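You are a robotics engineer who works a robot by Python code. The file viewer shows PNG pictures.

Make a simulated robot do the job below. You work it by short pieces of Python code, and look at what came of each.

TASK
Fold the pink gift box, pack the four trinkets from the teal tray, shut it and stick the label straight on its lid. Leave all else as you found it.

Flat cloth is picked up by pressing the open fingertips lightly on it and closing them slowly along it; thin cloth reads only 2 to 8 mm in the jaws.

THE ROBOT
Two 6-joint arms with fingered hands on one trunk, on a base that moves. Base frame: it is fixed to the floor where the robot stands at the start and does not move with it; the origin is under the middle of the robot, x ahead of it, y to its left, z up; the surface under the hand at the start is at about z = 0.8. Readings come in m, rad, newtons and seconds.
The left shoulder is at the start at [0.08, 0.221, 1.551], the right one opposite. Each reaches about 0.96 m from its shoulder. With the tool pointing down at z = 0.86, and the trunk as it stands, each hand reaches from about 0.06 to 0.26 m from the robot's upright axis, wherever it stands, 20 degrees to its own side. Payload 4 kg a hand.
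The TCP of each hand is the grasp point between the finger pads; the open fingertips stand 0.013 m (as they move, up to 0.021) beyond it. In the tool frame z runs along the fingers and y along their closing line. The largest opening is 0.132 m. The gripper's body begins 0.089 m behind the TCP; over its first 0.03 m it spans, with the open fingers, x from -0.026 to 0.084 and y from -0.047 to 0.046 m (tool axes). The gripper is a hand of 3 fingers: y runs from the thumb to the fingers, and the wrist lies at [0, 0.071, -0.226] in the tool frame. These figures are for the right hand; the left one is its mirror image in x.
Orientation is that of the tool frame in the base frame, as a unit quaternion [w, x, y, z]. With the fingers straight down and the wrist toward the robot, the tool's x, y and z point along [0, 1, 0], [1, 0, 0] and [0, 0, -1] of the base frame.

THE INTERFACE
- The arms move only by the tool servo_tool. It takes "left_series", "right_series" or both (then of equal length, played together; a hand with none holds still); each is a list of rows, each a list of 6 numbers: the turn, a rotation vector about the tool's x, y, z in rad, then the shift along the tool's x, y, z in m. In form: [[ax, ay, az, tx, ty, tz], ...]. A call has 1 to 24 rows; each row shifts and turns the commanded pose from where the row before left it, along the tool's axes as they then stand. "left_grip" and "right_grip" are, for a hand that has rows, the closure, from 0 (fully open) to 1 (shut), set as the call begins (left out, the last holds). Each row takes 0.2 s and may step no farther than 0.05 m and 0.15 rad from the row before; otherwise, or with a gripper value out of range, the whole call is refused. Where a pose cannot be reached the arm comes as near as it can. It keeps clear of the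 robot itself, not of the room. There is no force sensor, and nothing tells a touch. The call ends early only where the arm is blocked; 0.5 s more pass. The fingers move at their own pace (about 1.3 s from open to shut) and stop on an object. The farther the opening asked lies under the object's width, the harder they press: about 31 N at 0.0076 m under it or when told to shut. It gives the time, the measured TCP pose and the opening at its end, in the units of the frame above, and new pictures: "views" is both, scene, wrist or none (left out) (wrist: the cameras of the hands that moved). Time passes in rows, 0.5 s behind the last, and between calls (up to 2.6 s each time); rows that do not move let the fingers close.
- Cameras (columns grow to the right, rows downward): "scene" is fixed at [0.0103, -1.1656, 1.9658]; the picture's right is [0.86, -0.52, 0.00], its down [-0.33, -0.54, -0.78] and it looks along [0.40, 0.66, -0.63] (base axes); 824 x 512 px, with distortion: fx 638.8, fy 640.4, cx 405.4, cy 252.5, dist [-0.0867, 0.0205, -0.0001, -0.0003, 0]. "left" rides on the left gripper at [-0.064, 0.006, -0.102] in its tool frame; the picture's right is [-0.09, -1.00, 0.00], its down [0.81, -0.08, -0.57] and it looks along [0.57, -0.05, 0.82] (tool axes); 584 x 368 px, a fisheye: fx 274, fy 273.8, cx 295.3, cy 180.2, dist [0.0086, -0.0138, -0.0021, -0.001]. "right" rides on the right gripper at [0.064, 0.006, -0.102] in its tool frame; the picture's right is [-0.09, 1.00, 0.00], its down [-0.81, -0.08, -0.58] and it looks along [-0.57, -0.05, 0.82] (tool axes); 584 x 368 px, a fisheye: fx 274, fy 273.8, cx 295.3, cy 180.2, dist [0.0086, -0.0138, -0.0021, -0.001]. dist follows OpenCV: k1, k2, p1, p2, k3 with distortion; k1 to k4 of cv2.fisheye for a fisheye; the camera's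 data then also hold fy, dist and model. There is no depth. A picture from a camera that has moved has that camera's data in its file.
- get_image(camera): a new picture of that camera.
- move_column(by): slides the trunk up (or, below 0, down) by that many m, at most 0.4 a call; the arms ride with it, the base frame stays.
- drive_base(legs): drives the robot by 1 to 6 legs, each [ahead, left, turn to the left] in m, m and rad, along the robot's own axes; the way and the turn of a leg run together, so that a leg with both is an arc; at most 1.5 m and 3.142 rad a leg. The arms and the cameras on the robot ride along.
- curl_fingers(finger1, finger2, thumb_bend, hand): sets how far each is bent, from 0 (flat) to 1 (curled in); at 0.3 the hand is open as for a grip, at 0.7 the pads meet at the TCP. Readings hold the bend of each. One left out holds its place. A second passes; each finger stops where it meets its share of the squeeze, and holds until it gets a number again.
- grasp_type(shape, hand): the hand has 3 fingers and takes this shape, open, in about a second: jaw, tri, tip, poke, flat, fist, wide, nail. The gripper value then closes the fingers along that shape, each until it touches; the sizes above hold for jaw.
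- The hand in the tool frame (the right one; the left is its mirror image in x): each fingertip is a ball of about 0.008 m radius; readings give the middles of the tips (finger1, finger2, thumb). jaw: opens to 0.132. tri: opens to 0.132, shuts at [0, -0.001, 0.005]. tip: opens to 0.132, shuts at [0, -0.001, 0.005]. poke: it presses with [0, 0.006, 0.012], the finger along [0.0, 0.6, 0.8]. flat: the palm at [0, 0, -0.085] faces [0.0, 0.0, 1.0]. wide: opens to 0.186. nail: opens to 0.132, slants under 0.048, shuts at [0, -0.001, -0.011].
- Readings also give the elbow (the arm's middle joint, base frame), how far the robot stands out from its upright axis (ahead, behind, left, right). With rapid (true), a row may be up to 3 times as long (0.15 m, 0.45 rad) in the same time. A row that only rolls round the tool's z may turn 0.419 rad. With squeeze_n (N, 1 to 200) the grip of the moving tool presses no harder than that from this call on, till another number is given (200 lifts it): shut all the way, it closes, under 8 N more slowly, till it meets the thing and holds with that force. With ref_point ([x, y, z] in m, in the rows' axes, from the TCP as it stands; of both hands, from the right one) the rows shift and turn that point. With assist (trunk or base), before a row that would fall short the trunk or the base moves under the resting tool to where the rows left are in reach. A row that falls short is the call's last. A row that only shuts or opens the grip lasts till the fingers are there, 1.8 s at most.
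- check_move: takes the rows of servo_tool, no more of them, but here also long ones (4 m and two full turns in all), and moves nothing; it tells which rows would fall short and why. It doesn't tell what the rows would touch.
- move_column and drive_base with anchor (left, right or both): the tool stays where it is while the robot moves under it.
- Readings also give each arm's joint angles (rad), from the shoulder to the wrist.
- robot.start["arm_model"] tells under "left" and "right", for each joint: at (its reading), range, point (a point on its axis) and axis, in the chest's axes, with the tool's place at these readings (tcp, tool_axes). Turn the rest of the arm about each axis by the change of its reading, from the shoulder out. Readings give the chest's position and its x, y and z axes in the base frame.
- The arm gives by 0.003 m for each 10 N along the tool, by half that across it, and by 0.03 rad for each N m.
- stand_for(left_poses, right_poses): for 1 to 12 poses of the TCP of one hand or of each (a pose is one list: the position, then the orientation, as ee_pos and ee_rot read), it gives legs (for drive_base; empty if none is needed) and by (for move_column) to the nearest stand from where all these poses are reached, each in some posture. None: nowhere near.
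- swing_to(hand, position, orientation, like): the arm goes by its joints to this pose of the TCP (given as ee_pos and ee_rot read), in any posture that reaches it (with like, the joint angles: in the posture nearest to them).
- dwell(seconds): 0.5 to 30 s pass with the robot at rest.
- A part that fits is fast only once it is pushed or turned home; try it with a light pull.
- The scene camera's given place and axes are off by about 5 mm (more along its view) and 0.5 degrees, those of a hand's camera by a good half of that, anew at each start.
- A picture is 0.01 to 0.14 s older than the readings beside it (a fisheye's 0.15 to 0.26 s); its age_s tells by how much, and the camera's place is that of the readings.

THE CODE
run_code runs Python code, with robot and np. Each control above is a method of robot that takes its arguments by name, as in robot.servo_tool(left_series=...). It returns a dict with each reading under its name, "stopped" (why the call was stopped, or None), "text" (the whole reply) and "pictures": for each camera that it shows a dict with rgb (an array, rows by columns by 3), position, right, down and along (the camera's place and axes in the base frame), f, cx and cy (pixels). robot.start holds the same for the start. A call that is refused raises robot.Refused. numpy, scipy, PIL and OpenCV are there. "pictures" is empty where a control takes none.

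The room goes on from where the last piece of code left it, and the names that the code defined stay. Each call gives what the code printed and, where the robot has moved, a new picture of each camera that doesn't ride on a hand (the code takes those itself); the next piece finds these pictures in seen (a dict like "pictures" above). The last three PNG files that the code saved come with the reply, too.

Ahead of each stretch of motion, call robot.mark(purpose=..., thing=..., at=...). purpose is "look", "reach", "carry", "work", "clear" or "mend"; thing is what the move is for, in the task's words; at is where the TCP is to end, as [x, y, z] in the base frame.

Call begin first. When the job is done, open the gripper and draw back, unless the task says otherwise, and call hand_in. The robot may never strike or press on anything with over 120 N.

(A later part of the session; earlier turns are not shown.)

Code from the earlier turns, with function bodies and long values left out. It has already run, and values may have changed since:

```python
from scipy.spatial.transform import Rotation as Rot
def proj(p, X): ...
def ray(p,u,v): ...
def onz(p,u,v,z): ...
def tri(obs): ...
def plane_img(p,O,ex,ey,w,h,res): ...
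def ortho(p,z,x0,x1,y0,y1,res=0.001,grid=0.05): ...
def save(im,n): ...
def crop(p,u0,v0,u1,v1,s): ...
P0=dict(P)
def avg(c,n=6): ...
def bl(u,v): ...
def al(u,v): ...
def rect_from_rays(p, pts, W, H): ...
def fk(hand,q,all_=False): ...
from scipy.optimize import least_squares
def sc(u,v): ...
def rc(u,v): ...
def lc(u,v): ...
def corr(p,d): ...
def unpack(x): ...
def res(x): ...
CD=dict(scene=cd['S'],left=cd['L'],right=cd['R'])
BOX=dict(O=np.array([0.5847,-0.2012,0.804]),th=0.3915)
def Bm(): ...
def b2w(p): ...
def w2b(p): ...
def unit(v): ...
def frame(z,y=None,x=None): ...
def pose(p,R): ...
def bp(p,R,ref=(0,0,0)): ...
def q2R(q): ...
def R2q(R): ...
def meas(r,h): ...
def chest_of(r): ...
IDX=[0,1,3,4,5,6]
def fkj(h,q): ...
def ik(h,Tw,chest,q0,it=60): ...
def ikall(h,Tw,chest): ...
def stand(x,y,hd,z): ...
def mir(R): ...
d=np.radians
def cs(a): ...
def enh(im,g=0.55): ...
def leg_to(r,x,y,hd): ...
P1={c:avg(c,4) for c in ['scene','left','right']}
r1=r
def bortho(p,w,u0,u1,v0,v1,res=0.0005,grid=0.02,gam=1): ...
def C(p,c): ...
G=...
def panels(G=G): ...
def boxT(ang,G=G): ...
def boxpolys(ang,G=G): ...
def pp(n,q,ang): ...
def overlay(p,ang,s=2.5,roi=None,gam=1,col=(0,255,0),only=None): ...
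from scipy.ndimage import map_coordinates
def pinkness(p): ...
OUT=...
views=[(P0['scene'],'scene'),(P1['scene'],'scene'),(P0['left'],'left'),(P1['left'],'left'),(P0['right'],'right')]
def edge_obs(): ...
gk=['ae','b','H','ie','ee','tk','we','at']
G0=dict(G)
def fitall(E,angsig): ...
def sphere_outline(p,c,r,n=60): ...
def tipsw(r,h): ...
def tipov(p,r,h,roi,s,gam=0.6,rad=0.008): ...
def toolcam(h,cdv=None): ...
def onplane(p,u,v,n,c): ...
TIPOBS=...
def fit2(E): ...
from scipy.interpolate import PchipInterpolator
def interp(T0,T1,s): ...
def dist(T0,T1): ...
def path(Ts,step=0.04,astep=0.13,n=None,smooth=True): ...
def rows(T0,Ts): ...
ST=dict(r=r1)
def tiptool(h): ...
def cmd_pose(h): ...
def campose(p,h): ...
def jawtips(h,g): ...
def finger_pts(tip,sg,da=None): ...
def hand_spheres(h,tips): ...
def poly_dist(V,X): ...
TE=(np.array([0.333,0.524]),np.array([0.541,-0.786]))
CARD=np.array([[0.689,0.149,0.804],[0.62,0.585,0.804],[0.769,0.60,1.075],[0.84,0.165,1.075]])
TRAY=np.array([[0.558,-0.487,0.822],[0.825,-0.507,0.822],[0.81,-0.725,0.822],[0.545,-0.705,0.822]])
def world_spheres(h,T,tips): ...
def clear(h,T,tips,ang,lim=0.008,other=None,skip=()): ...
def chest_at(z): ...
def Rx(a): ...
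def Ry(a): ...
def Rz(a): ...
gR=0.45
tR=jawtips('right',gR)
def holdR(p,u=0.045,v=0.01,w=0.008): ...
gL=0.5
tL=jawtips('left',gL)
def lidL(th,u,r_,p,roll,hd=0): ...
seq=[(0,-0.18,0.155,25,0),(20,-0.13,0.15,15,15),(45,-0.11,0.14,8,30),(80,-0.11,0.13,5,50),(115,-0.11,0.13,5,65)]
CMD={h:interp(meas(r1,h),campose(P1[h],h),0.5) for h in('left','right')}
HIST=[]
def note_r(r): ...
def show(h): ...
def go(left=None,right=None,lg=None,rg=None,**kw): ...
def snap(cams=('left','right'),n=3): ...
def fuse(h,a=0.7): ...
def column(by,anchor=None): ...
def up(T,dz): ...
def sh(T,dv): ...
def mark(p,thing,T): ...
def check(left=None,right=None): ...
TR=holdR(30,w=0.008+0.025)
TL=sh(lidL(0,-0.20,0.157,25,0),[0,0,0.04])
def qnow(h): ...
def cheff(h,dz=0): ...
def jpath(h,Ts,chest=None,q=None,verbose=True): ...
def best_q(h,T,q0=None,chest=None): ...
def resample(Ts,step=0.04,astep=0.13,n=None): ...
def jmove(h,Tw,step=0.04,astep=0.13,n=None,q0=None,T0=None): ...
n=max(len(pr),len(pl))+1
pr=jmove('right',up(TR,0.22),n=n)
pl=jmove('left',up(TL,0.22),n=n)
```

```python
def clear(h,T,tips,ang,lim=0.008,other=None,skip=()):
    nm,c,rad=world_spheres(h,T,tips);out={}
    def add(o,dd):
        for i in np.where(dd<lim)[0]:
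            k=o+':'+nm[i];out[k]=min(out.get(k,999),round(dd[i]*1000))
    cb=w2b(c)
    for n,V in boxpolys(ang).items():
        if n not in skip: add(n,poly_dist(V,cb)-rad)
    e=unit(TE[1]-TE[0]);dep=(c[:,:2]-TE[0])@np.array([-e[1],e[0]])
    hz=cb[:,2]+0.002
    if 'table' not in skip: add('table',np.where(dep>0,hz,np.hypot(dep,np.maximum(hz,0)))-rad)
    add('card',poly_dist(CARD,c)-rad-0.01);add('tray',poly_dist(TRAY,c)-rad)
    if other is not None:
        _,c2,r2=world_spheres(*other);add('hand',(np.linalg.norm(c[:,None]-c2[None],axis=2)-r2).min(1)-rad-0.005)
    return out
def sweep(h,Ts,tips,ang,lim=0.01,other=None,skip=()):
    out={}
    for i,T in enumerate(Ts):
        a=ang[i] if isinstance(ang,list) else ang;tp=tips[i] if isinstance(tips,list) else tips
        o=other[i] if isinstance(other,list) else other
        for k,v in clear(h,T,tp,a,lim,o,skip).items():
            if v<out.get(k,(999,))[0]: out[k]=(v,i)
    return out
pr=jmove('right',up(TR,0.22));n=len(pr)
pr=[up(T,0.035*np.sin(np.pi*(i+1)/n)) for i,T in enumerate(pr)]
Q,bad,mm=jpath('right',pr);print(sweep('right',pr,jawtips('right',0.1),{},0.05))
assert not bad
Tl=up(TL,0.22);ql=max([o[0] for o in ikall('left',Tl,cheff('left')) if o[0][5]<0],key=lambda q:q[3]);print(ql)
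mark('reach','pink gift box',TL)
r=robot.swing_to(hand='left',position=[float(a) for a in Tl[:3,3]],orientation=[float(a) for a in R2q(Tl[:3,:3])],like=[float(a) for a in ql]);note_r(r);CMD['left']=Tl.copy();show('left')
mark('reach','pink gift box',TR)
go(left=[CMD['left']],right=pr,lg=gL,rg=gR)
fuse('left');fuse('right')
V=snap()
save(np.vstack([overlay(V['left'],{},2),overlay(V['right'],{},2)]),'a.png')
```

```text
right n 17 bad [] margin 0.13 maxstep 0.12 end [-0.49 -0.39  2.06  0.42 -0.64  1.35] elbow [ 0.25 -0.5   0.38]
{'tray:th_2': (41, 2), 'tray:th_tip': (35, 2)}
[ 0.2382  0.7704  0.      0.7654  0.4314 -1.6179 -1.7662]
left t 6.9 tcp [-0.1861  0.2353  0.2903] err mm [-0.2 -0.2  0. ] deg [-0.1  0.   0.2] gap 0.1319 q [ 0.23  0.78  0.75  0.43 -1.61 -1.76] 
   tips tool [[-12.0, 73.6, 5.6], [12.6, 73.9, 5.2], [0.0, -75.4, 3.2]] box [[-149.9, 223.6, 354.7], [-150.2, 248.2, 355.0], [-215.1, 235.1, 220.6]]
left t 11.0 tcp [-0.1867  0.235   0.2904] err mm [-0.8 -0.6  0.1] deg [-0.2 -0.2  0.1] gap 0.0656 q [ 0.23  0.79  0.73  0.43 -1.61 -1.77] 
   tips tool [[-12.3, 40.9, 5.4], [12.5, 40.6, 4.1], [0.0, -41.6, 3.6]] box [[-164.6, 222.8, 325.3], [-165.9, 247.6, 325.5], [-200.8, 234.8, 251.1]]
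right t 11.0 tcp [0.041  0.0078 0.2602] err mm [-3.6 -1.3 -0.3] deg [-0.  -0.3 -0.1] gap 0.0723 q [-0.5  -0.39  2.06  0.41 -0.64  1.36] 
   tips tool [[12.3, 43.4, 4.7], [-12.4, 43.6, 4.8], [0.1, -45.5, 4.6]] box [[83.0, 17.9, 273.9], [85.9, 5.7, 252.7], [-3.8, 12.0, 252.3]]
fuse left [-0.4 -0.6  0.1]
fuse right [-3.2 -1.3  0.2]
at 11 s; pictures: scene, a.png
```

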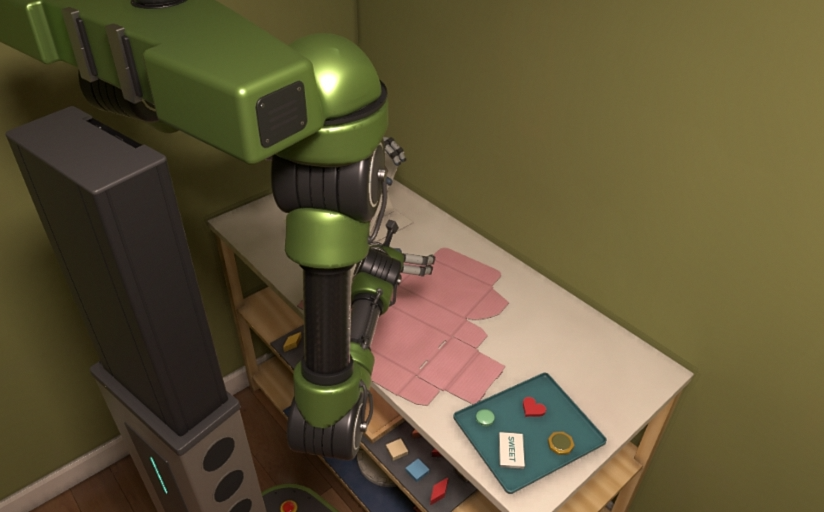

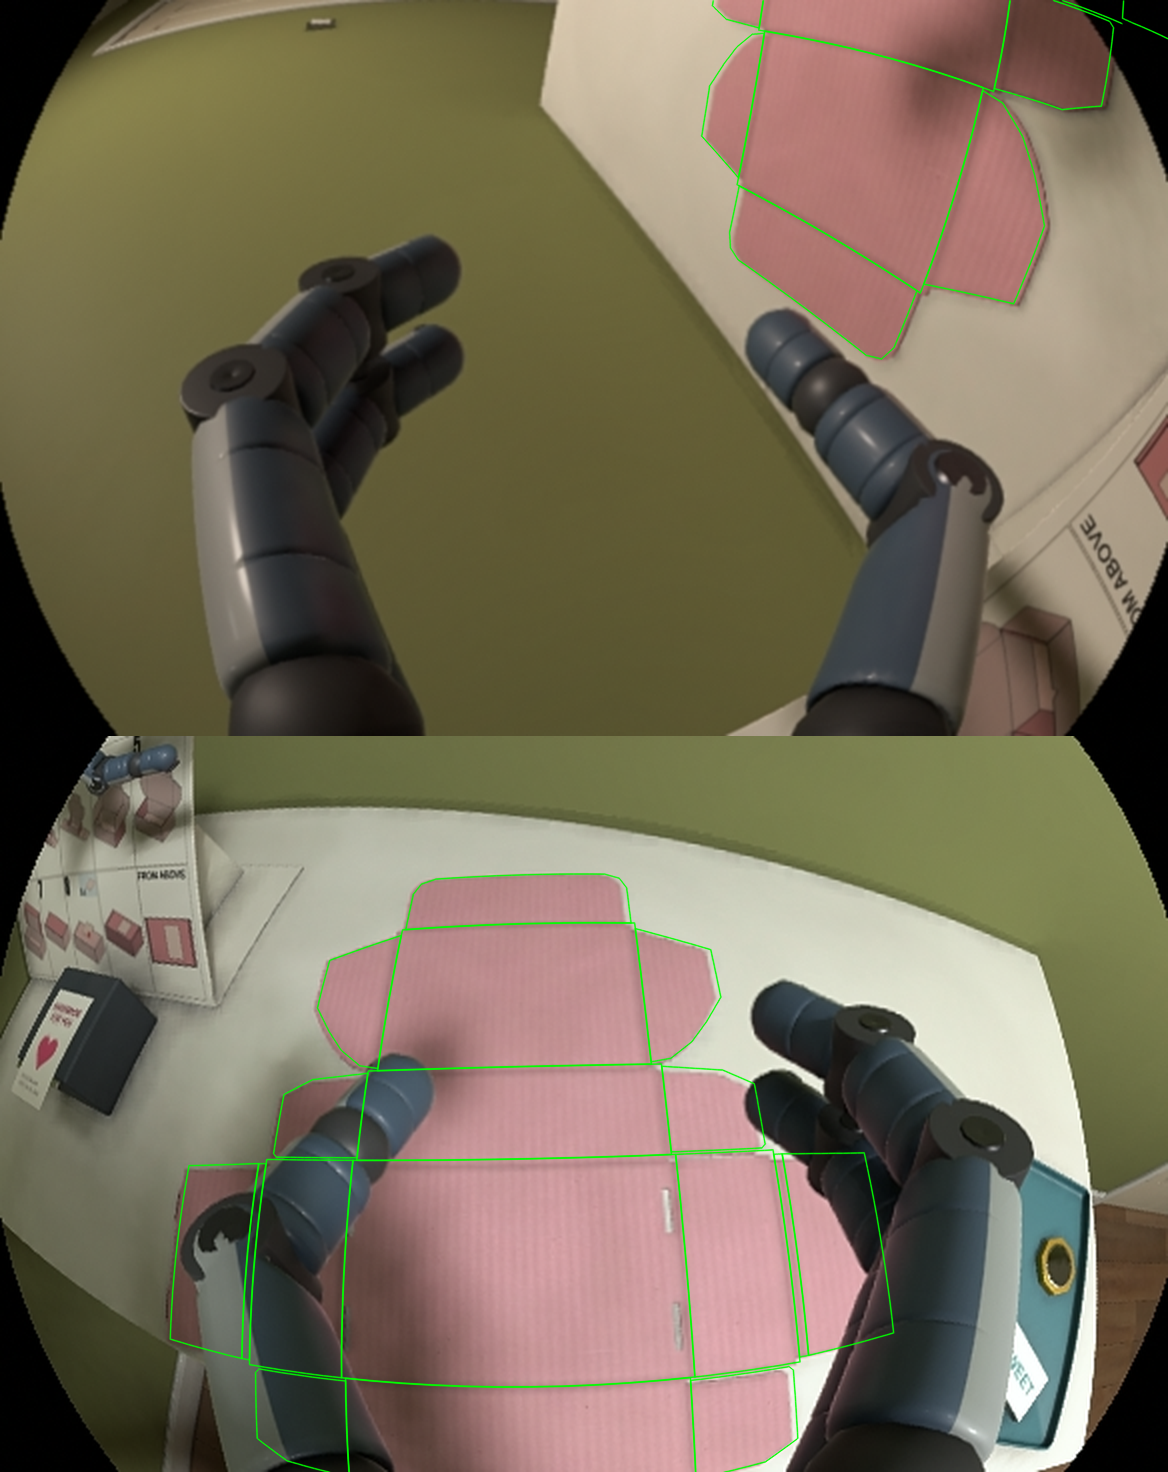

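```python
P2=HIST[-1][1]
views+= [(P2['left'],'left'),(P2['right'],'right')]
TIPOBS['left']+=[([-0.012,0.0407,0.005],(429/2-.5,268/2-.5)),([0.012,0.0407,0.005],(437/2-.5,356/2-.5)),([0,-0.0416,0.004],(779/2-.5,343/2-.5))]
TIPOBS['right']+=[([0.012,0.0435,0.005],(784/2-.5,(1014-736)/2-.5)),([-0.012,0.0435,0.005],(774/2-.5,(1100-736)/2-.5)),([0,-0.0452,0.004],(399/2-.5,(1087-736)/2-.5))]
E=edge_obs();print([sum(e[0]==i for e in E) for i in range(len(views))])
x=fit2(E)
for i,c in enumerate(['scene','left','right']): CD[c]=x[4+6*i:10+6*i]
G.update({k:G0[k]+x[22+i] for i,k in enumerate(gk)})
pc=toolcam('left');print('f1',onplane(pc,232/2,374/2,[1,0,0],-0.0225),onplane(pc,339/2,272/2,[1,0,0],-0.0215),'th',onplane(pc,957/2,470/2,[1,0,0],-0.011),onplane(pc,826/2,388/2,[1,0,0],0))
pc=toolcam('right');print('f1',onplane(pc,982/2,(1131-736)/2,[1,0,0],0.0225),onplane(pc,873/2,(1022-736)/2,[1,0,0],0.0215),'th',onplane(pc,225/2,(1232-736)/2,[1,0,0],0.011),onplane(pc,350/2,(1140-736)/2,[1,0,0],0))
save(enh(np.hstack([crop(P2['left'],360,140,450,230,9),crop(P2['left'],160,105,250,195,9)]),0.55),'a.png')
save(np.hstack([crop(P2['right'],0,0,130,150,7)]),'b.png')
```

```text
[59, 35, 32, 52, 16, 29, 52]
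275 rms 0.2976362595033305 [ 0.5873 -0.2005  0.8057  0.39  ] [0.0007 0.0007 0.0008 0.002 ]
[[ 0.0032  0.0114  0.0007  0.001  -0.0076  0.014 ]
 [ 0.0003 -0.0013  0.0042 -0.0033 -0.0011 -0.0007]
 [-0.0008  0.0038 -0.0042  0.0001 -0.0035  0.0017]]
{'ae': np.float64(0.1149), 'b': np.float64(0.0782), 'H': np.float64(0.0739), 'ie': np.float64(0.2727), 'ee': np.float64(0.1875), 'tk': np.float64(0.368), 'we': np.float64(0.173), 'at': np.float64(0.1027)} 0.2402140178360682
[[-0.     -0.     -0.     -0.     -0.     -0.    ]
 [ 0.      0.      0.     -0.     -0.     -0.    ]
 [ 0.0009  0.0007  0.0019  0.001  -0.0004 -0.0004]
 [-0.0018  0.0012 -0.0002  0.0008  0.0008  0.0002]
 [ 0.0004  0.0001  0.0002  0.0004 -0.0005 -0.0001]
 [ 0.0009 -0.0012 -0.0009 -0.0006 -0.0006 -0.0001]
 [-0.0002  0.0014 -0.0005  0.0005 -0.0011  0.0011]]
f1 [-0.0225  0.054  -0.0509] [-0.0215  0.0506 -0.0181] th [-0.011  -0.0576 -0.0495] [ 0.     -0.0483 -0.0135]
f1 [ 0.0225  0.0548 -0.0518] [ 0.0215  0.0524 -0.0191] th [ 0.011  -0.0577 -0.0514] [ 0.     -0.0509 -0.0148]
at 11 s; pictures: a.png, b.png
```

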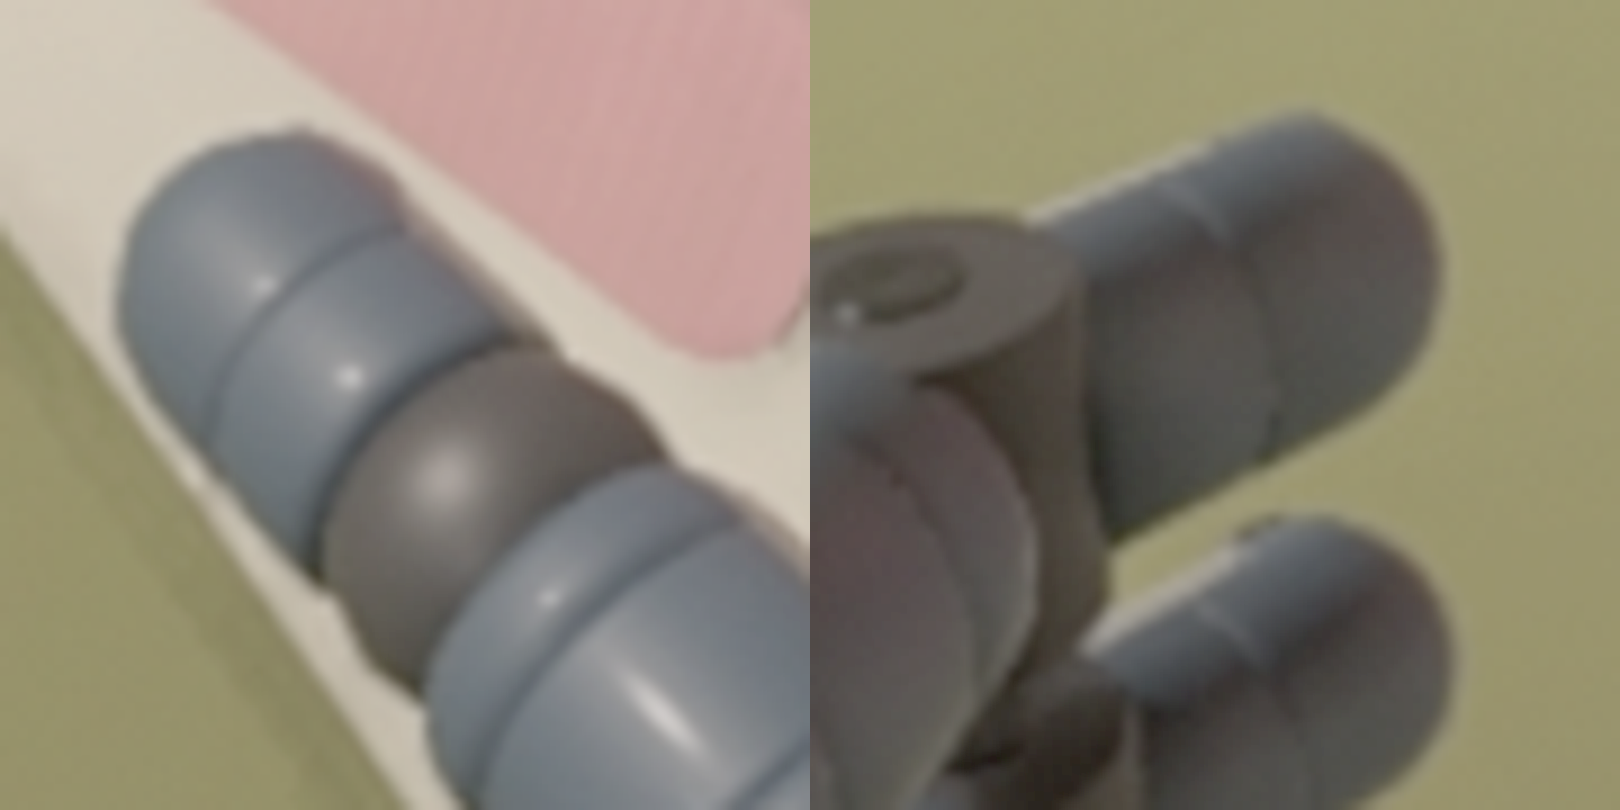

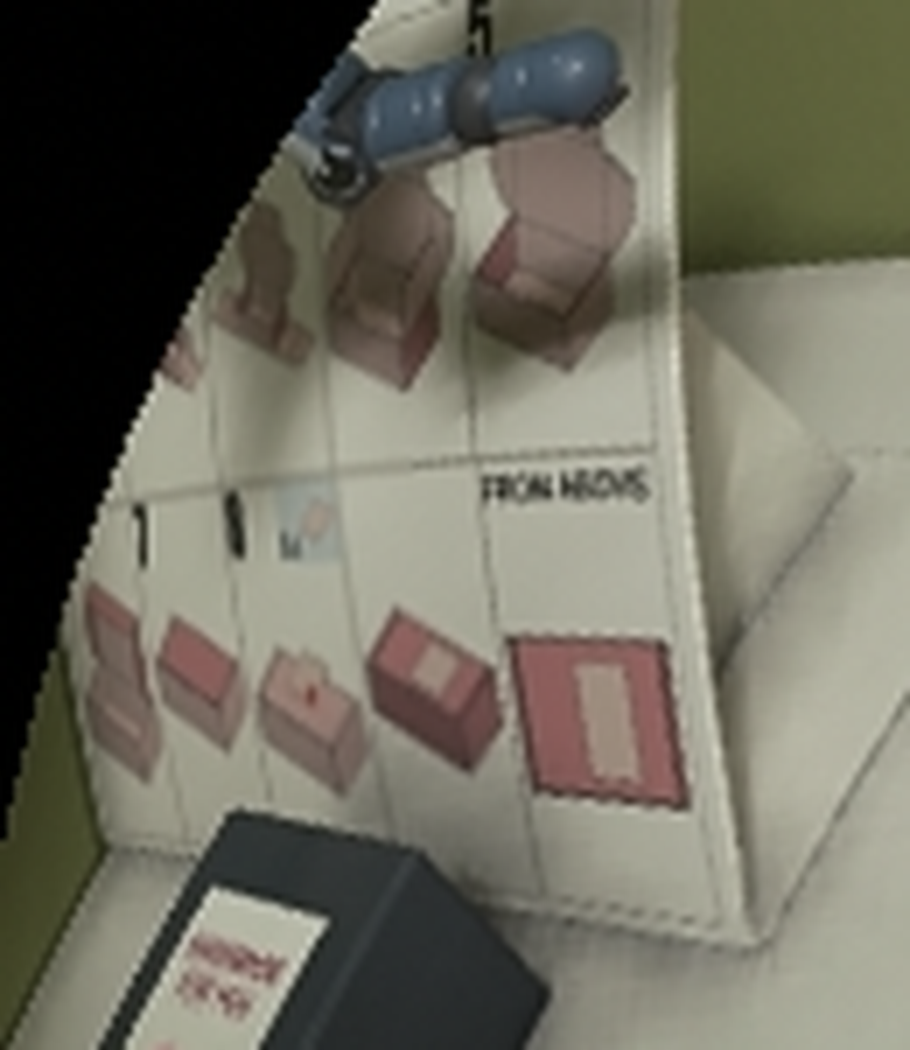

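```python
def finger_pts(tip,sg,da=None):
    y=tip[1]*sg;da=d(np.interp(y,[0.008,0.041,0.074,0.10],[-35,-22,15,45])) if da is None else d(da)
    Bp=np.array([0.031,-0.094]);tp=np.array([y,tip[2]]);J3=tp-0.026*np.array([np.sin(da),np.cos(da)])
    L1,L2=0.049,0.033;v=J3-Bp;D=min(np.linalg.norm(v),L1+L2-1e-5);a=np.arccos(np.clip((L1**2+D*D-L2**2)/(2*L1*D),-1,1));b0=np.arctan2(v[0],v[1])
    J2=Bp+L1*np.array([np.sin(b0+a),np.cos(b0+a)])
    return [np.array([tip[0],sg*q[0],q[1]]) for q in (Bp,J2,J3,tp)]
for g in (0,.5,1): print(g,np.array(finger_pts(jawtips('right',g)[0],1))[:,1:].round(3).tolist())
R2c=C(P2['right'],'right');L0c=C(P0['left'],'left');L1c=C(P1['left'],'left');S0c=C(P0['scene'],'scene')
X,e=tri([(R2c,217/2,(1005-736)/2),(L0c,*bl(570,1245)),(L1c,558/2,371/2),(S0c,*al(668,1100))]);print('card BR',X,w2b(X),e)
# right edge of the card: plane fit from two views
def line_from_views(a,b):
    ns=[np.cross(ray(p,*q1),ray(p,*q2)) for p,q1,q2 in(a,b)];dv=unit(np.cross(*ns));return dv*np.sign(dv[2])
dv=line_from_views((R2c,(217/2,269/2),(194/2,5/2)),(L0c,bl(570,1245),bl(1180,785)));print(dv,dv@Bm())
print([w2b(X+dv*s).round(3) for s in (0.1,0.2,0.3)])
print(w2b(CARD))
print(sweep('left',[up(CMD['left'],-z) for z in np.linspace(0,.22,8)],tiptool('left'),{},0.04))
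print(sweep('right',[up(CMD['right'],-z) for z in np.linspace(0,.22,8)],tiptool('right'),{},0.03))
```

```text
0 [[0.031, -0.094], [0.053, -0.05], [0.067, -0.02], [0.074, 0.005]]
0.5 [[0.031, -0.094], [0.056, -0.052], [0.051, -0.019], [0.041, 0.005]]
1 [[0.031, -0.094], [0.038, -0.046], [0.023, -0.016], [0.008, 0.005]]
card BR [0.6918 0.1498 0.8046] [-0.2843  0.2298 -0.0011] [np.float64(0.0011184761039951402), np.float64(0.0010745389403084922), np.float64(0.0006305529866870298), np.float64(0.0005095262451175985)]
[0.498  0.0874 0.8628] [0.1085 0.4938 0.8628]
[array([-0.273,  0.279,  0.085]), array([-0.263,  0.329,  0.171]), array([-0.252,  0.378,  0.258])]
[[-0.2846  0.227  -0.0017]
 [-0.7141  0.3289 -0.0017]
 [-0.6713  0.4724  0.2693]
 [-0.242   0.3727  0.2693]]
{'card:th_1': (4, 7), 'card:knob': (-12, 7), 'card:th_0': (1, 7), 'card:palm': (5, 7), 'card:th_2': (36, 7), 'card:cuff': (24, 7), 'wL:th_2': (37, 7), 'wL:th_tip': (33, 7), 'table:th_1': (27, 7), 'table:th_2': (25, 7), 'table:th_tip': (26, 7), 'card:f2_0': (27, 7)}
{'base:f2_2': (28, 7), 'base:f2_tip': (26, 7), 'base:th_2': (27, 7), 'base:th_tip': (25, 7), 'table:f2_2': (30, 7), 'table:f2_tip': (28, 7), 'table:th_2': (29, 7), 'table:th_tip': (27, 7)}
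at 11 s; pictures: none, as the robot has not moved
```

```python
CARD=np.array([[0.692,0.150,0.804],[0.62,0.585,0.804],[0.769,0.60,1.075],[0.848,0.177,1.075]])
gL=0.3;tL=jawtips('left',gL)
EP=np.array([-0.165,0.204,0]);hd=28;dirN=np.array([np.cos(d(hd)),np.sin(d(hd)),0])
RN=Rz(hd)@frame([np.cos(d(28)),0,-np.sin(d(28))],y=[0,0,1])
def nailL(s,w): return bp(EP+s*dirN+[0,0,w],RN,tL[2])
TL=nailL(-0.022,0.024)
print(clear('left',TL,tL,{},0.03))
print(ik('left',CMD['left'],cheff('left',-0.22),qnow('left'))[:3])
mark('reach','pink gift box',TR)
column(-0.22,'left');fuse('left');fuse('right');show('left');show('right')
pl=path([CMD['left'],interp(CMD['left'],up(TL,0.05),0.8),TL],0.03,0.1);print(jpath('left',pl)[1],sweep('left',pl,tL,{},0.03))
```

```text
{'wL:th_2': 29, 'wL:th_tip': 24, 'table:th_1': 29, 'table:th_2': 19, 'table:th_tip': 18}
(array([ 0.2351,  0.8888,  0.    ,  1.193 ,  0.5088, -2.0071, -1.5034]), np.float64(0.10762899339187913), np.float64(0.0))
chest [0.1418, -0.359, 1.4016]
fuse left [0.5 0.2 1.7]
fuse right [-1.6 -2.2 72. ]
left t 13.8 tcp [-0.185   0.236   0.2926] err mm [-0.   0.5  0.5] deg [ 0. -0.  0.] gap 0.0657 q [ 0.23  0.81  1.13  0.47 -1.98 -1.58] 
   tips tool [[-12.3, 40.9, 5.4], [12.5, 40.6, 4.1], [0.0, -41.6, 3.6]] box [[-162.9, 223.8, 327.5], [-164.3, 248.6, 327.7], [-199.1, 235.9, 253.3]]
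right t 13.8 tcp [0.0412 0.0062 0.1123] err mm [-0.6 -0.4 20.7] deg [ 0.2 -0.1 -0. ] gap 0.0723 q [-0.5  -0.39  2.06  0.41 -0.64  1.36] 
   tips tool [[12.3, 43.4, 4.7], [-12.4, 43.6, 4.8], [0.1, -45.5, 4.6]] box [[83.2, 16.3, 126.1], [86.2, 4.1, 104.9], [-3.6, 10.3, 104.3]]
left n 8 bad [] margin 0.06 maxstep 0.09 end [ 0.18  0.37  1.26  0.36 -1.5  -1.23] elbow [-0.26 -0.21  0.26]
[] {'wL:th_2': (29, 7), 'wL:th_tip': (24, 7), 'table:th_1': (29, 7), 'table:th_2': (19, 7), 'table:th_tip': (18, 7)}
at 14 s; pictures: scene
```

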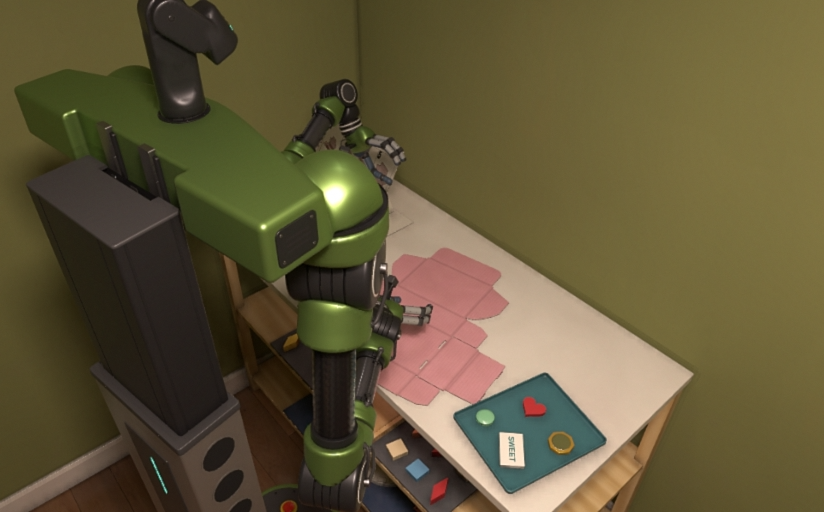

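```python
def column(by,anchor=None):
    z0=ST['r']['chest position'][2]
    r=robot.move_column(by=by,**({'anchor':anchor} if anchor else {}));note_r(r)
    for h in CMD:
        if anchor not in(h,'both'): CMD[h][2,3]+=r['chest position'][2]-z0
    print('chest',r['chest position']);return r
fuse('right',1.0)
Ts=path([nailL(0,0.01)]+[lidL(*s) for s in [(20,-0.13,0.14,15,15,10),(45,-0.11,0.13,5,30),(80,-0.11,0.13,0,50),(120,-0.11,0.13,0,65)]])
jpath('left',pl+Ts)
TR=holdR(30,w=0.008+0.014)
pr=path([CMD['right'],TR],n=len(pl)+2);pl=path([CMD['left'],interp(CMD['left'],up(TL,0.05),0.8),TL],n=len(pr))
jpath('right',pr)
mark('reach','pink gift box',TL)
go(pl,pr,lg=gL);fuse('left');fuse('right')
V=snap()
save(np.vstack([overlay(V['left'],{},2),overlay(V['right'],{},2)]),'a.png')
```

```text
fuse right [-0.5 -0.7 21.6]
left n 20 bad [] margin 0.06 maxstep 0.18 end [ 0.37 -0.18  1.72  1.29 -1.25 -2.75] elbow [-0.23 -0.41  0.22]
right n 10 bad [] margin 0.53 maxstep 0.04 end [-0.47 -0.36  1.8   0.65 -0.44  1.09] elbow [ 0.24 -0.49  0.23]
left t 17.0 tcp [-0.1656  0.2049  0.0742] err mm [-1.   0.7 -0.4] deg [ 0.1  0.1 -0.2] gap 0.0908 q [ 0.18  0.38  1.25  0.36 -1.49 -1.23] 
   tips tool [[-12.5, 53.0, 5.5], [12.9, 54.2, 5.6], [-0.1, -54.7, 4.8]] box [[-133.4, 207.6, 118.4], [-144.7, 230.4, 119.4], [-184.6, 194.9, 23.7]]
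right t 17.0 tcp [0.0456 0.008  0.0279] err mm [ 1.  -1.1 -1.5] deg [-0.2  0.  -0. ] gap 0.0723 q [-0.48 -0.36  1.8   0.64 -0.44  1.1 ] 
   tips tool [[12.3, 43.4, 4.7], [-12.4, 43.6, 4.8], [0.1, -45.5, 4.6]] box [[87.6, 18.2, 41.3], [90.4, 5.9, 20.1], [0.7, 12.0, 20.2]]
fuse left [-0.7  0.4 -0.3]
fuse right [ 0.4 -1.4 -1.4]
at 17 s; pictures: scene, a.png
```

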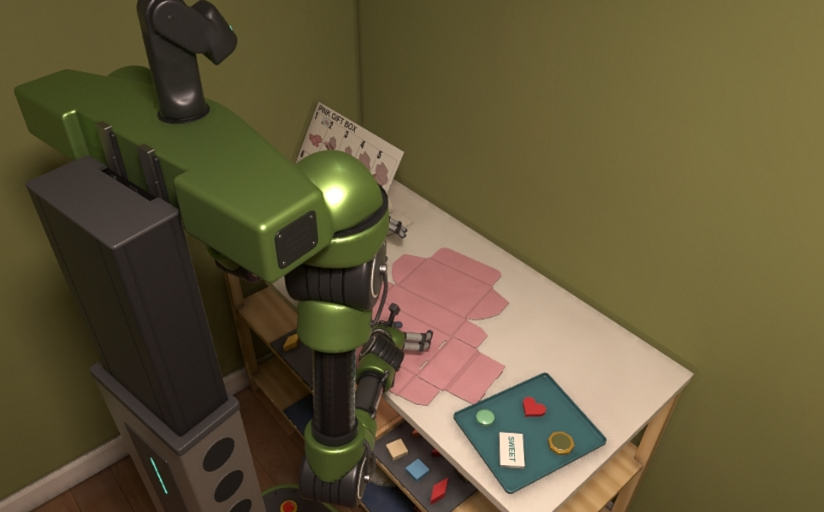

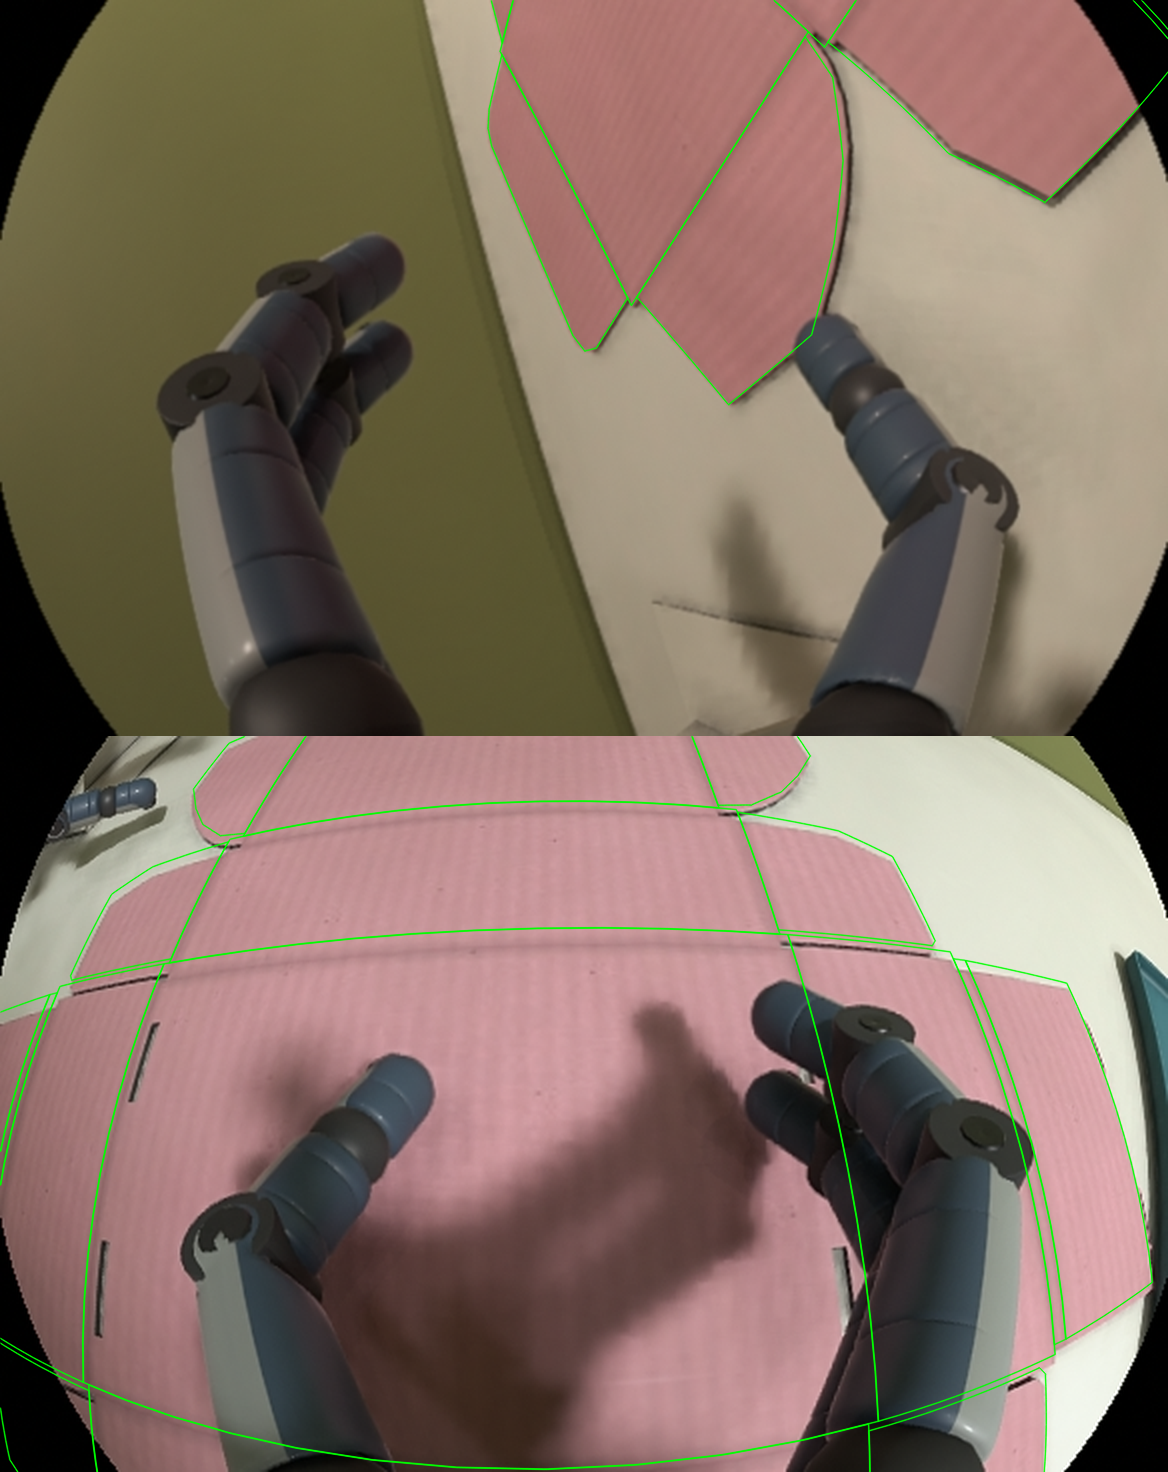

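```python
P3=HIST[-1][1]
views+= [(P3['left'],'left'),(P3['right'],'right')]
OUT2=OUT+[('oL',2),('oR',2),('oL',0),('oR',0)]
def edge_obs(rng=7):
    V=boxpolys({});E=[]
    for vi,(p,c) in enumerate(views):
        pc=C(p,c);H_,W_=p['rgb'].shape[:2];rgb=p['rgb'].astype(float);R_=rng if vi>=7 else 4
        for n,i in (OUT2 if vi>=7 else OUT):
            A,B_=V[n][i],V[n][(i+1)%len(V[n])];Ln=np.linalg.norm(B_-A);cen=V[n].mean(0)
            for t in np.linspace(0.2,0.8,max(2,int(Ln/0.015))):
                X=A+t*(B_-A)
                if n=='F' and abs(X[0])<.02: continue
                if n in('iL','iR') and i==1 and .018<abs(X[1])<.062: continue
                m=proj(pc,b2w([X,X+0.002*unit(B_-A),cen]))
                if not(9<m[0,0]<W_-9 and 9<m[0,1]<H_-9): continue
                if c!='scene' and np.hypot(m[0,0]-295,m[0,1]-180)>280: continue
                tg=unit(m[1]-m[0]);nr=np.array([-tg[1],tg[0]])
                if nr@(m[0]-m[2])<0:nr=-nr
                ss=np.arange(-R_-3,R_+3,.25)
                col=np.mean([np.stack([map_coordinates(rgb[...,k],[q[:,1],q[:,0]],order=1) for k in range(3)],1) for q in [m[0]+ss[:,None]*nr+o*tg for o in(-1,0,1)]],0)
                ci=col[:8].mean(0)
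                if (ci[0]-ci[1])/(ci[0]+ci[1])<0.09 or ci[2]<0.85*ci[1] or ci[0]<90: continue
                dd=np.linalg.norm(col-ci,axis=1);k=np.argmax(dd>28)
                if dd.max()<35 or k<10: continue
                k2=k
                while k2+1<len(dd) and dd[k2+1]>dd[k2]+0.5 and k2<k+8:k2+=1
                half=dd[k2]/2;j=np.argmax(dd>half);s0=ss[j-1]+.25*(half-dd[j-1])/(dd[j]-dd[j-1])
                if abs(s0)>R_+1: continue
                E.append((vi,n,i,t,m[0]+s0*nr,nr))
    return E
def fit2(E,tipsig=(1.5,3.0)):
    nv=len(views)
    def rs(x):
        BOX['O']=x[:3].copy();BOX['th']=x[3];Gx=dict(G0);Gx.update({k:G0[k]+x[22+i] for i,k in enumerate(gk)})
        V=boxpolys({},Gx);cdx={c:x[4+6*i:10+6*i] for i,c in enumerate(['scene','left','right'])}
        vn=x[31:].reshape(-1,6);out=[]
        for vi,(p,c) in enumerate(views):
            Es=[e for e in E if e[0]==vi]
            X=np.array([V[n][i]+t*(V[n][(i+1)%len(V[n])]-V[n][i]) for _,n,i,t,_,_ in Es])
            m=proj(corr(p,cdx[c]+(vn[vi] if c!='scene' else 0)),b2w(X))
            e=np.sum((m-np.array([e[4] for e in Es]))*np.array([e[5] for e in Es]),1)/0.8
            out+=list(np.sign(e)*np.sqrt(2*(np.sqrt(1+e*e)-1)))
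        out+=list(cdx['scene'][:3]/0.008)+list(cdx['scene'][3:]/0.005)
        for c in ['left','right']:
            out+=list(cdx[c][:3]/0.004)+list(cdx[c][3:]/0.002)
            for X,px in TIPOBS[c]: out+=list((proj(toolcam(c,cdx[c]),np.array(X))-px+[0,x[30]])/tipsig)
        out+=list(x[22:30]/0.002)+[(x[30]-4)/3]+list((vn/np.r_[[.002]*3,[.001]*3]).ravel())
        return np.array(out)
    x0=np.r_[BOX['O'],BOX['th'],CD['scene'],CD['left'],CD['right'],np.zeros(9),np.zeros(6*nv)]
    so=least_squares(rs,x0,x_scale='jac');rs(so.x);x=so.x
    sd=np.sqrt(np.diag(np.linalg.inv(so.jac.T@so.jac)))
    print(len(E),'rms',np.std(so.fun[:len(E)])*.8,x[:4],sd[:4]);print(x[4:22].reshape(3,6));print({k:round(float(G0[k]+x[22+i]),4) for i,k in enumerate(gk)},x[30]);print(x[31:].reshape(-1,6)[2:])
    for i,c in enumerate(['scene','left','right']): CD[c]=x[4+6*i:10+6*i]
    G.update({k:G0[k]+x[22+i] for i,k in enumerate(gk)})
    return x
for it in range(2):
    E=edge_obs();print([sum(e[0]==i for e in E) for i in range(len(views))]);x=fit2(E)
vn=x[31:].reshape(-1,6)
save(np.vstack([overlay(corr(P3['left'],CD['left']+vn[7]),{},2),overlay(corr(P3['right'],CD['right']+vn[8]),{},2)]),'a.png')
save(np.hstack([enh(crop(P3['left'],385,10,585,190,5),0.7),enh(crop(P3['right'],15,0,135,90,10)[:900,:600],0.7)]),'b.png')
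```

```text
[77, 56, 33, 54, 19, 38, 55, 31, 39]
402 rms 0.40457383357594934 [ 0.5862 -0.2008  0.8059  0.3922] [0.0006 0.0006 0.0006 0.0019]
[[ 0.0067  0.0124  0.0024 -0.0011 -0.0009  0.0122]
 [ 0.001   0.001   0.0025 -0.0035 -0.001  -0.0004]
 [-0.0004  0.0003 -0.0022  0.0007 -0.004   0.0019]]
{'ae': 0.1144, 'b': 0.0773, 'H': 0.0741, 'ie': 0.2723, 'ee': 0.187, 'tk': 0.368, 'we': 0.1725, 'at': 0.1022} 0.06532056547002048
[[ 0.0006  0.0011  0.0022  0.0012 -0.0004  0.    ]
 [-0.0023  0.0015 -0.0005  0.0011  0.0011  0.0003]
 [ 0.     -0.0003  0.0005 -0.     -0.0002  0.0001]
 [ 0.0008 -0.0009 -0.0007 -0.0006 -0.0003 -0.0005]
 [-0.0012  0.0021 -0.0022  0.0009  0.0001  0.0009]
 [ 0.0009  0.     -0.0005  0.0004 -0.0001  0.0004]
 [ 0.0017 -0.0011  0.0014  0.0002 -0.0023  0.    ]]
[76, 57, 33, 53, 19, 37, 53, 30, 38]
396 rms 0.4236701129640239 [ 0.5862 -0.2008  0.8059  0.3922] [0.0006 0.0006 0.0006 0.0019]
[[ 0.0072  0.0119  0.0025 -0.0002 -0.      0.0122]
 [ 0.0009  0.001   0.0025 -0.0036 -0.001  -0.0004]
 [-0.0003  0.0006 -0.0021  0.0006 -0.0041  0.0018]]
{'ae': 0.1143, 'b': 0.0773, 'H': 0.0742, 'ie': 0.2722, 'ee': 0.1868, 'tk': 0.368, 'we': 0.1724, 'at': 0.1022} 0.00662742251054243
[[ 0.0006  0.0011  0.0022  0.0011 -0.0004 -0.    ]
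 [-0.0022  0.0016 -0.0004  0.0011  0.001   0.0003]
 [ 0.     -0.0004  0.0005 -0.0001 -0.0003  0.0001]
 [ 0.0008 -0.0009 -0.0007 -0.0006 -0.0003 -0.0005]
 [-0.0012  0.0022 -0.0022  0.001   0.0001  0.0008]
 [ 0.0008 -0.     -0.0006  0.0003 -0.0001  0.0004]
 [ 0.0018 -0.0011  0.0013  0.0001 -0.0023  0.    ]]
at 17 s; pictures: a.png, b.png
```

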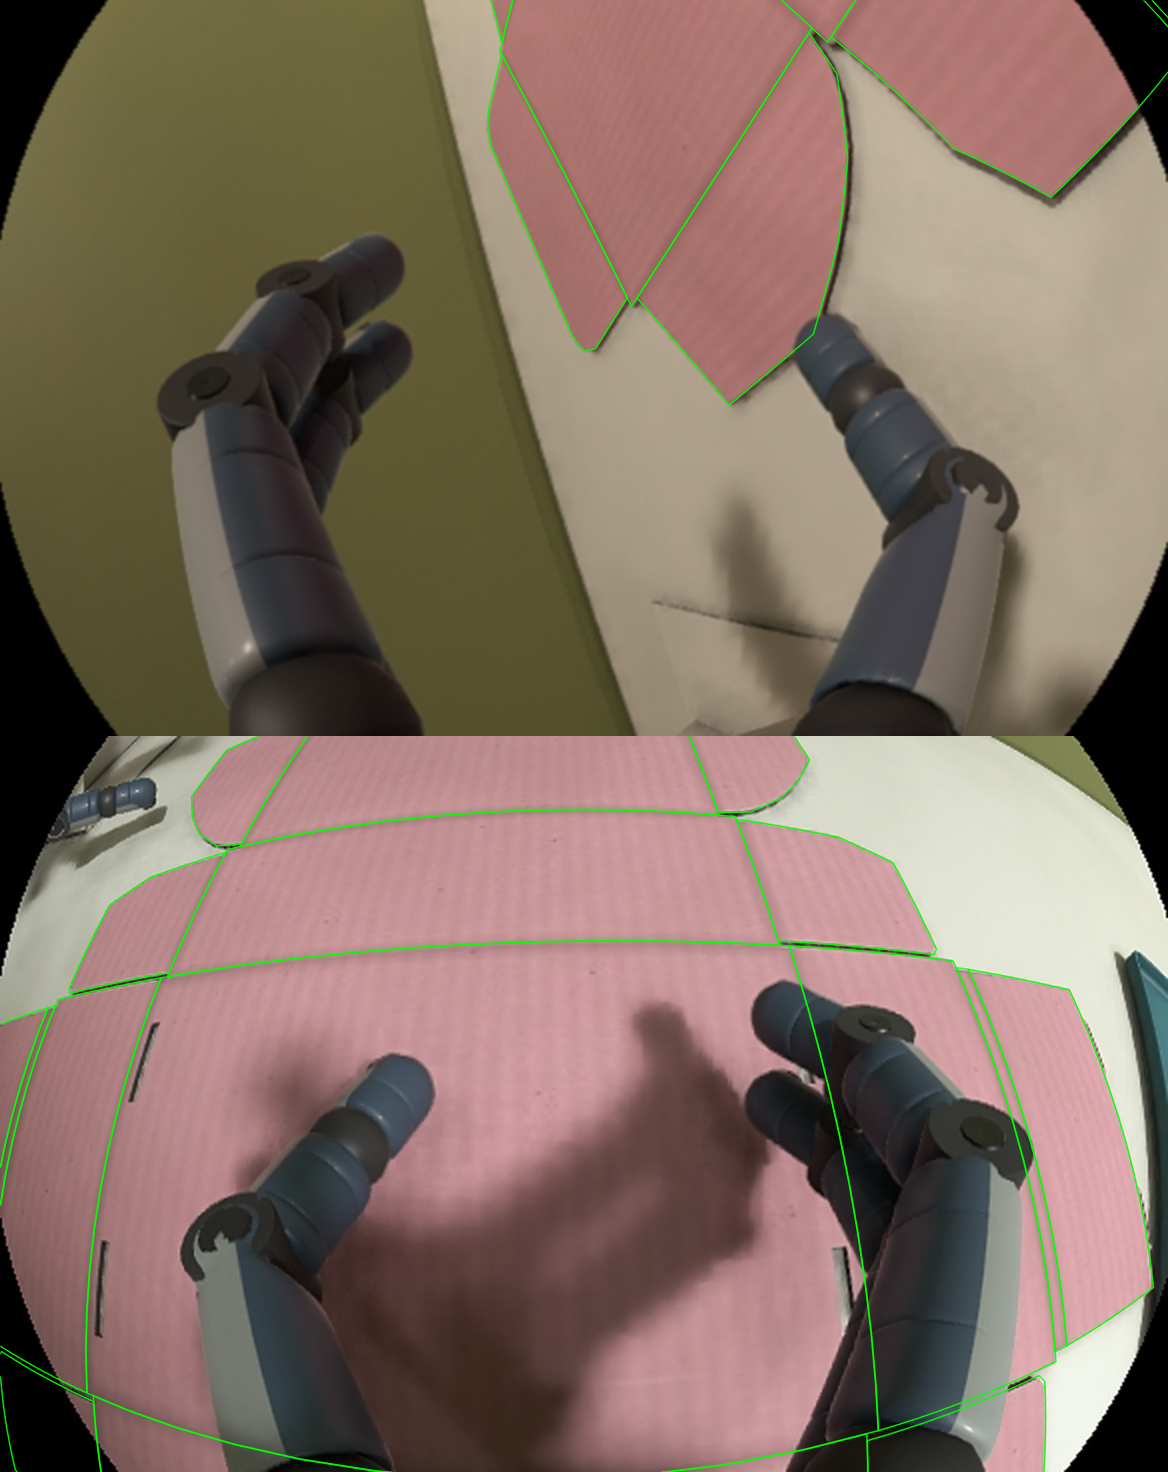

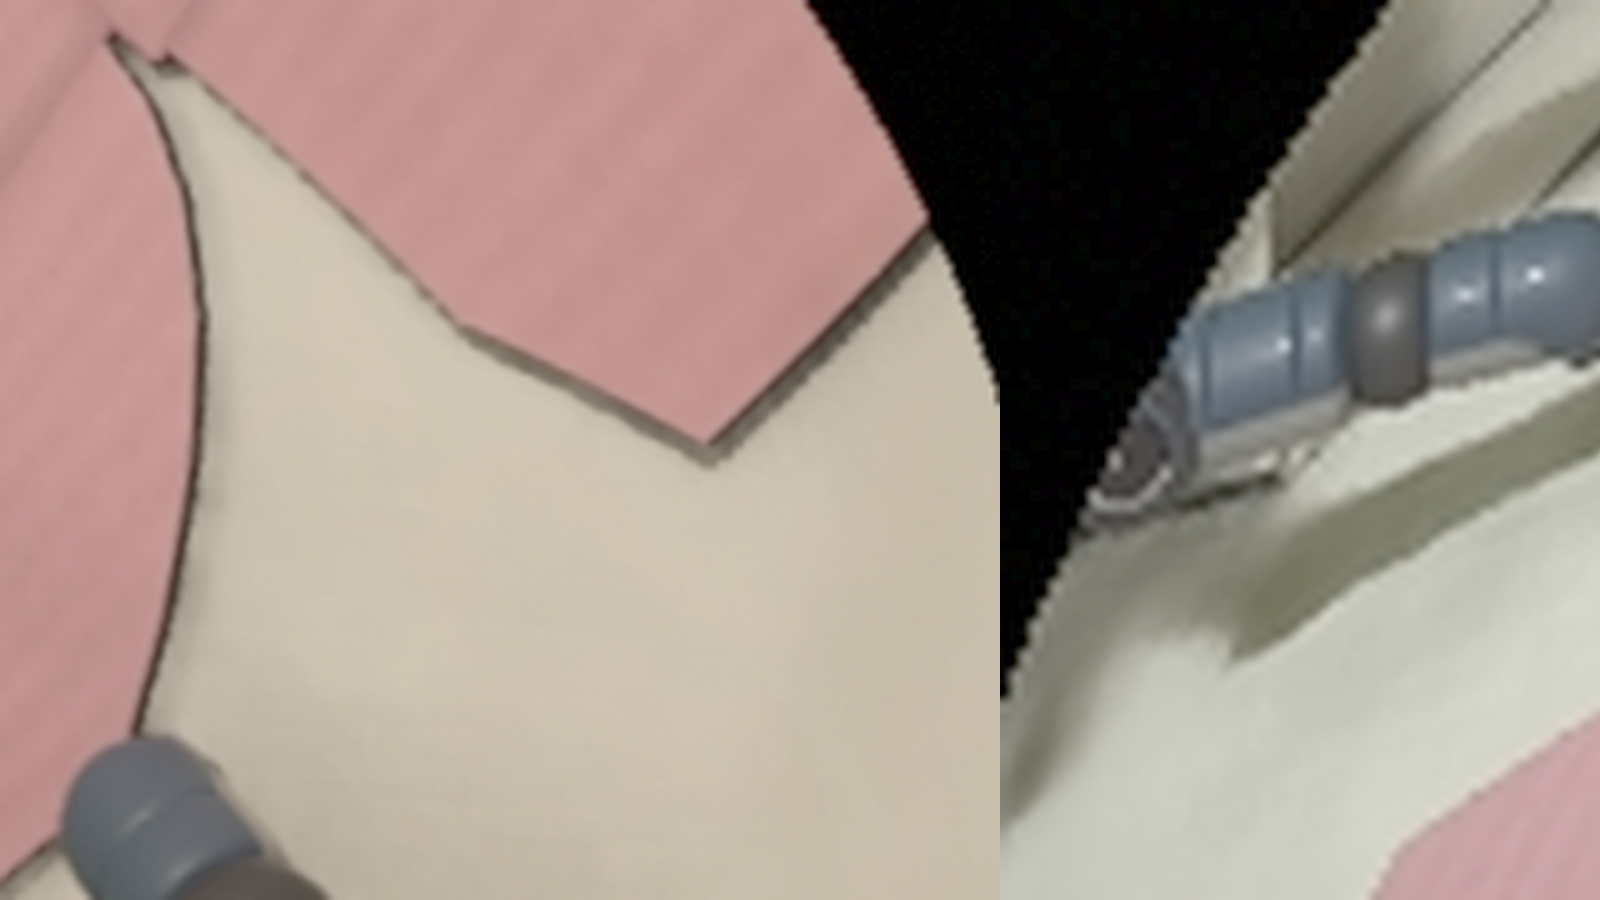

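```python
pc=toolcam('left');print('J3',onplane(pc,866/2,399/2,[1,0,0],0),'tip',onplane(pc,826/2,349/2,[1,0,0],0))
tL=tiptool('left').copy();tL[2]=[0,-0.0546,0.0045]
TRh=holdR(30,w=0.008-0.0035)
pr=path([CMD['right'],TRh],n=4);pl=path([CMD['left'],nailL(-0.016,0.012),nailL(-0.013,0.0058)],n=4)
mark('reach','pink gift box',pl[-1])
go(pl,pr)
V=snap()
save(np.vstack([overlay(V['left'],{},2),overlay(V['right'],{},2)]),'a.png')
save(np.hstack([enh(crop(V['left'],350,100,470,220,7),0.7),enh(crop(V['right'],35,5,125,95,9.334)[:840],0.7)]),'b.png')
```

```text
J3 [ 0.     -0.0575 -0.0164] tip [ 0.     -0.0545  0.0028]
left t 18.4 tcp [-0.1583  0.208   0.0547] err mm [-0.9 -0.  -1.5] deg [ 0.1  0.1 -0.3] gap 0.0908 q [ 0.17  0.39  1.18  0.36 -1.43 -1.24] 
   tips tool [[-12.5, 53.0, 5.5], [12.9, 54.2, 5.6], [-0.1, -54.7, 4.8]] box [[-126.0, 210.7, 98.8], [-137.3, 233.5, 99.9], [-177.3, 198.1, 4.1]]
right t 18.4 tcp [0.045  0.0088 0.0138] err mm [ 0.4 -0.3  1.8] deg [ 0.2  0.6 -0.1] gap 0.0723 q [-0.48 -0.35  1.74  0.73 -0.4   1.01] 
   tips tool [[12.3, 43.4, 4.7], [-12.4, 43.6, 4.8], [0.1, -45.5, 4.6]] box [[87.3, 18.9, 26.9], [89.8, 6.7, 5.5], [0.1, 12.9, 6.5]]
at 18 s; pictures: scene, a.png, b.png
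```

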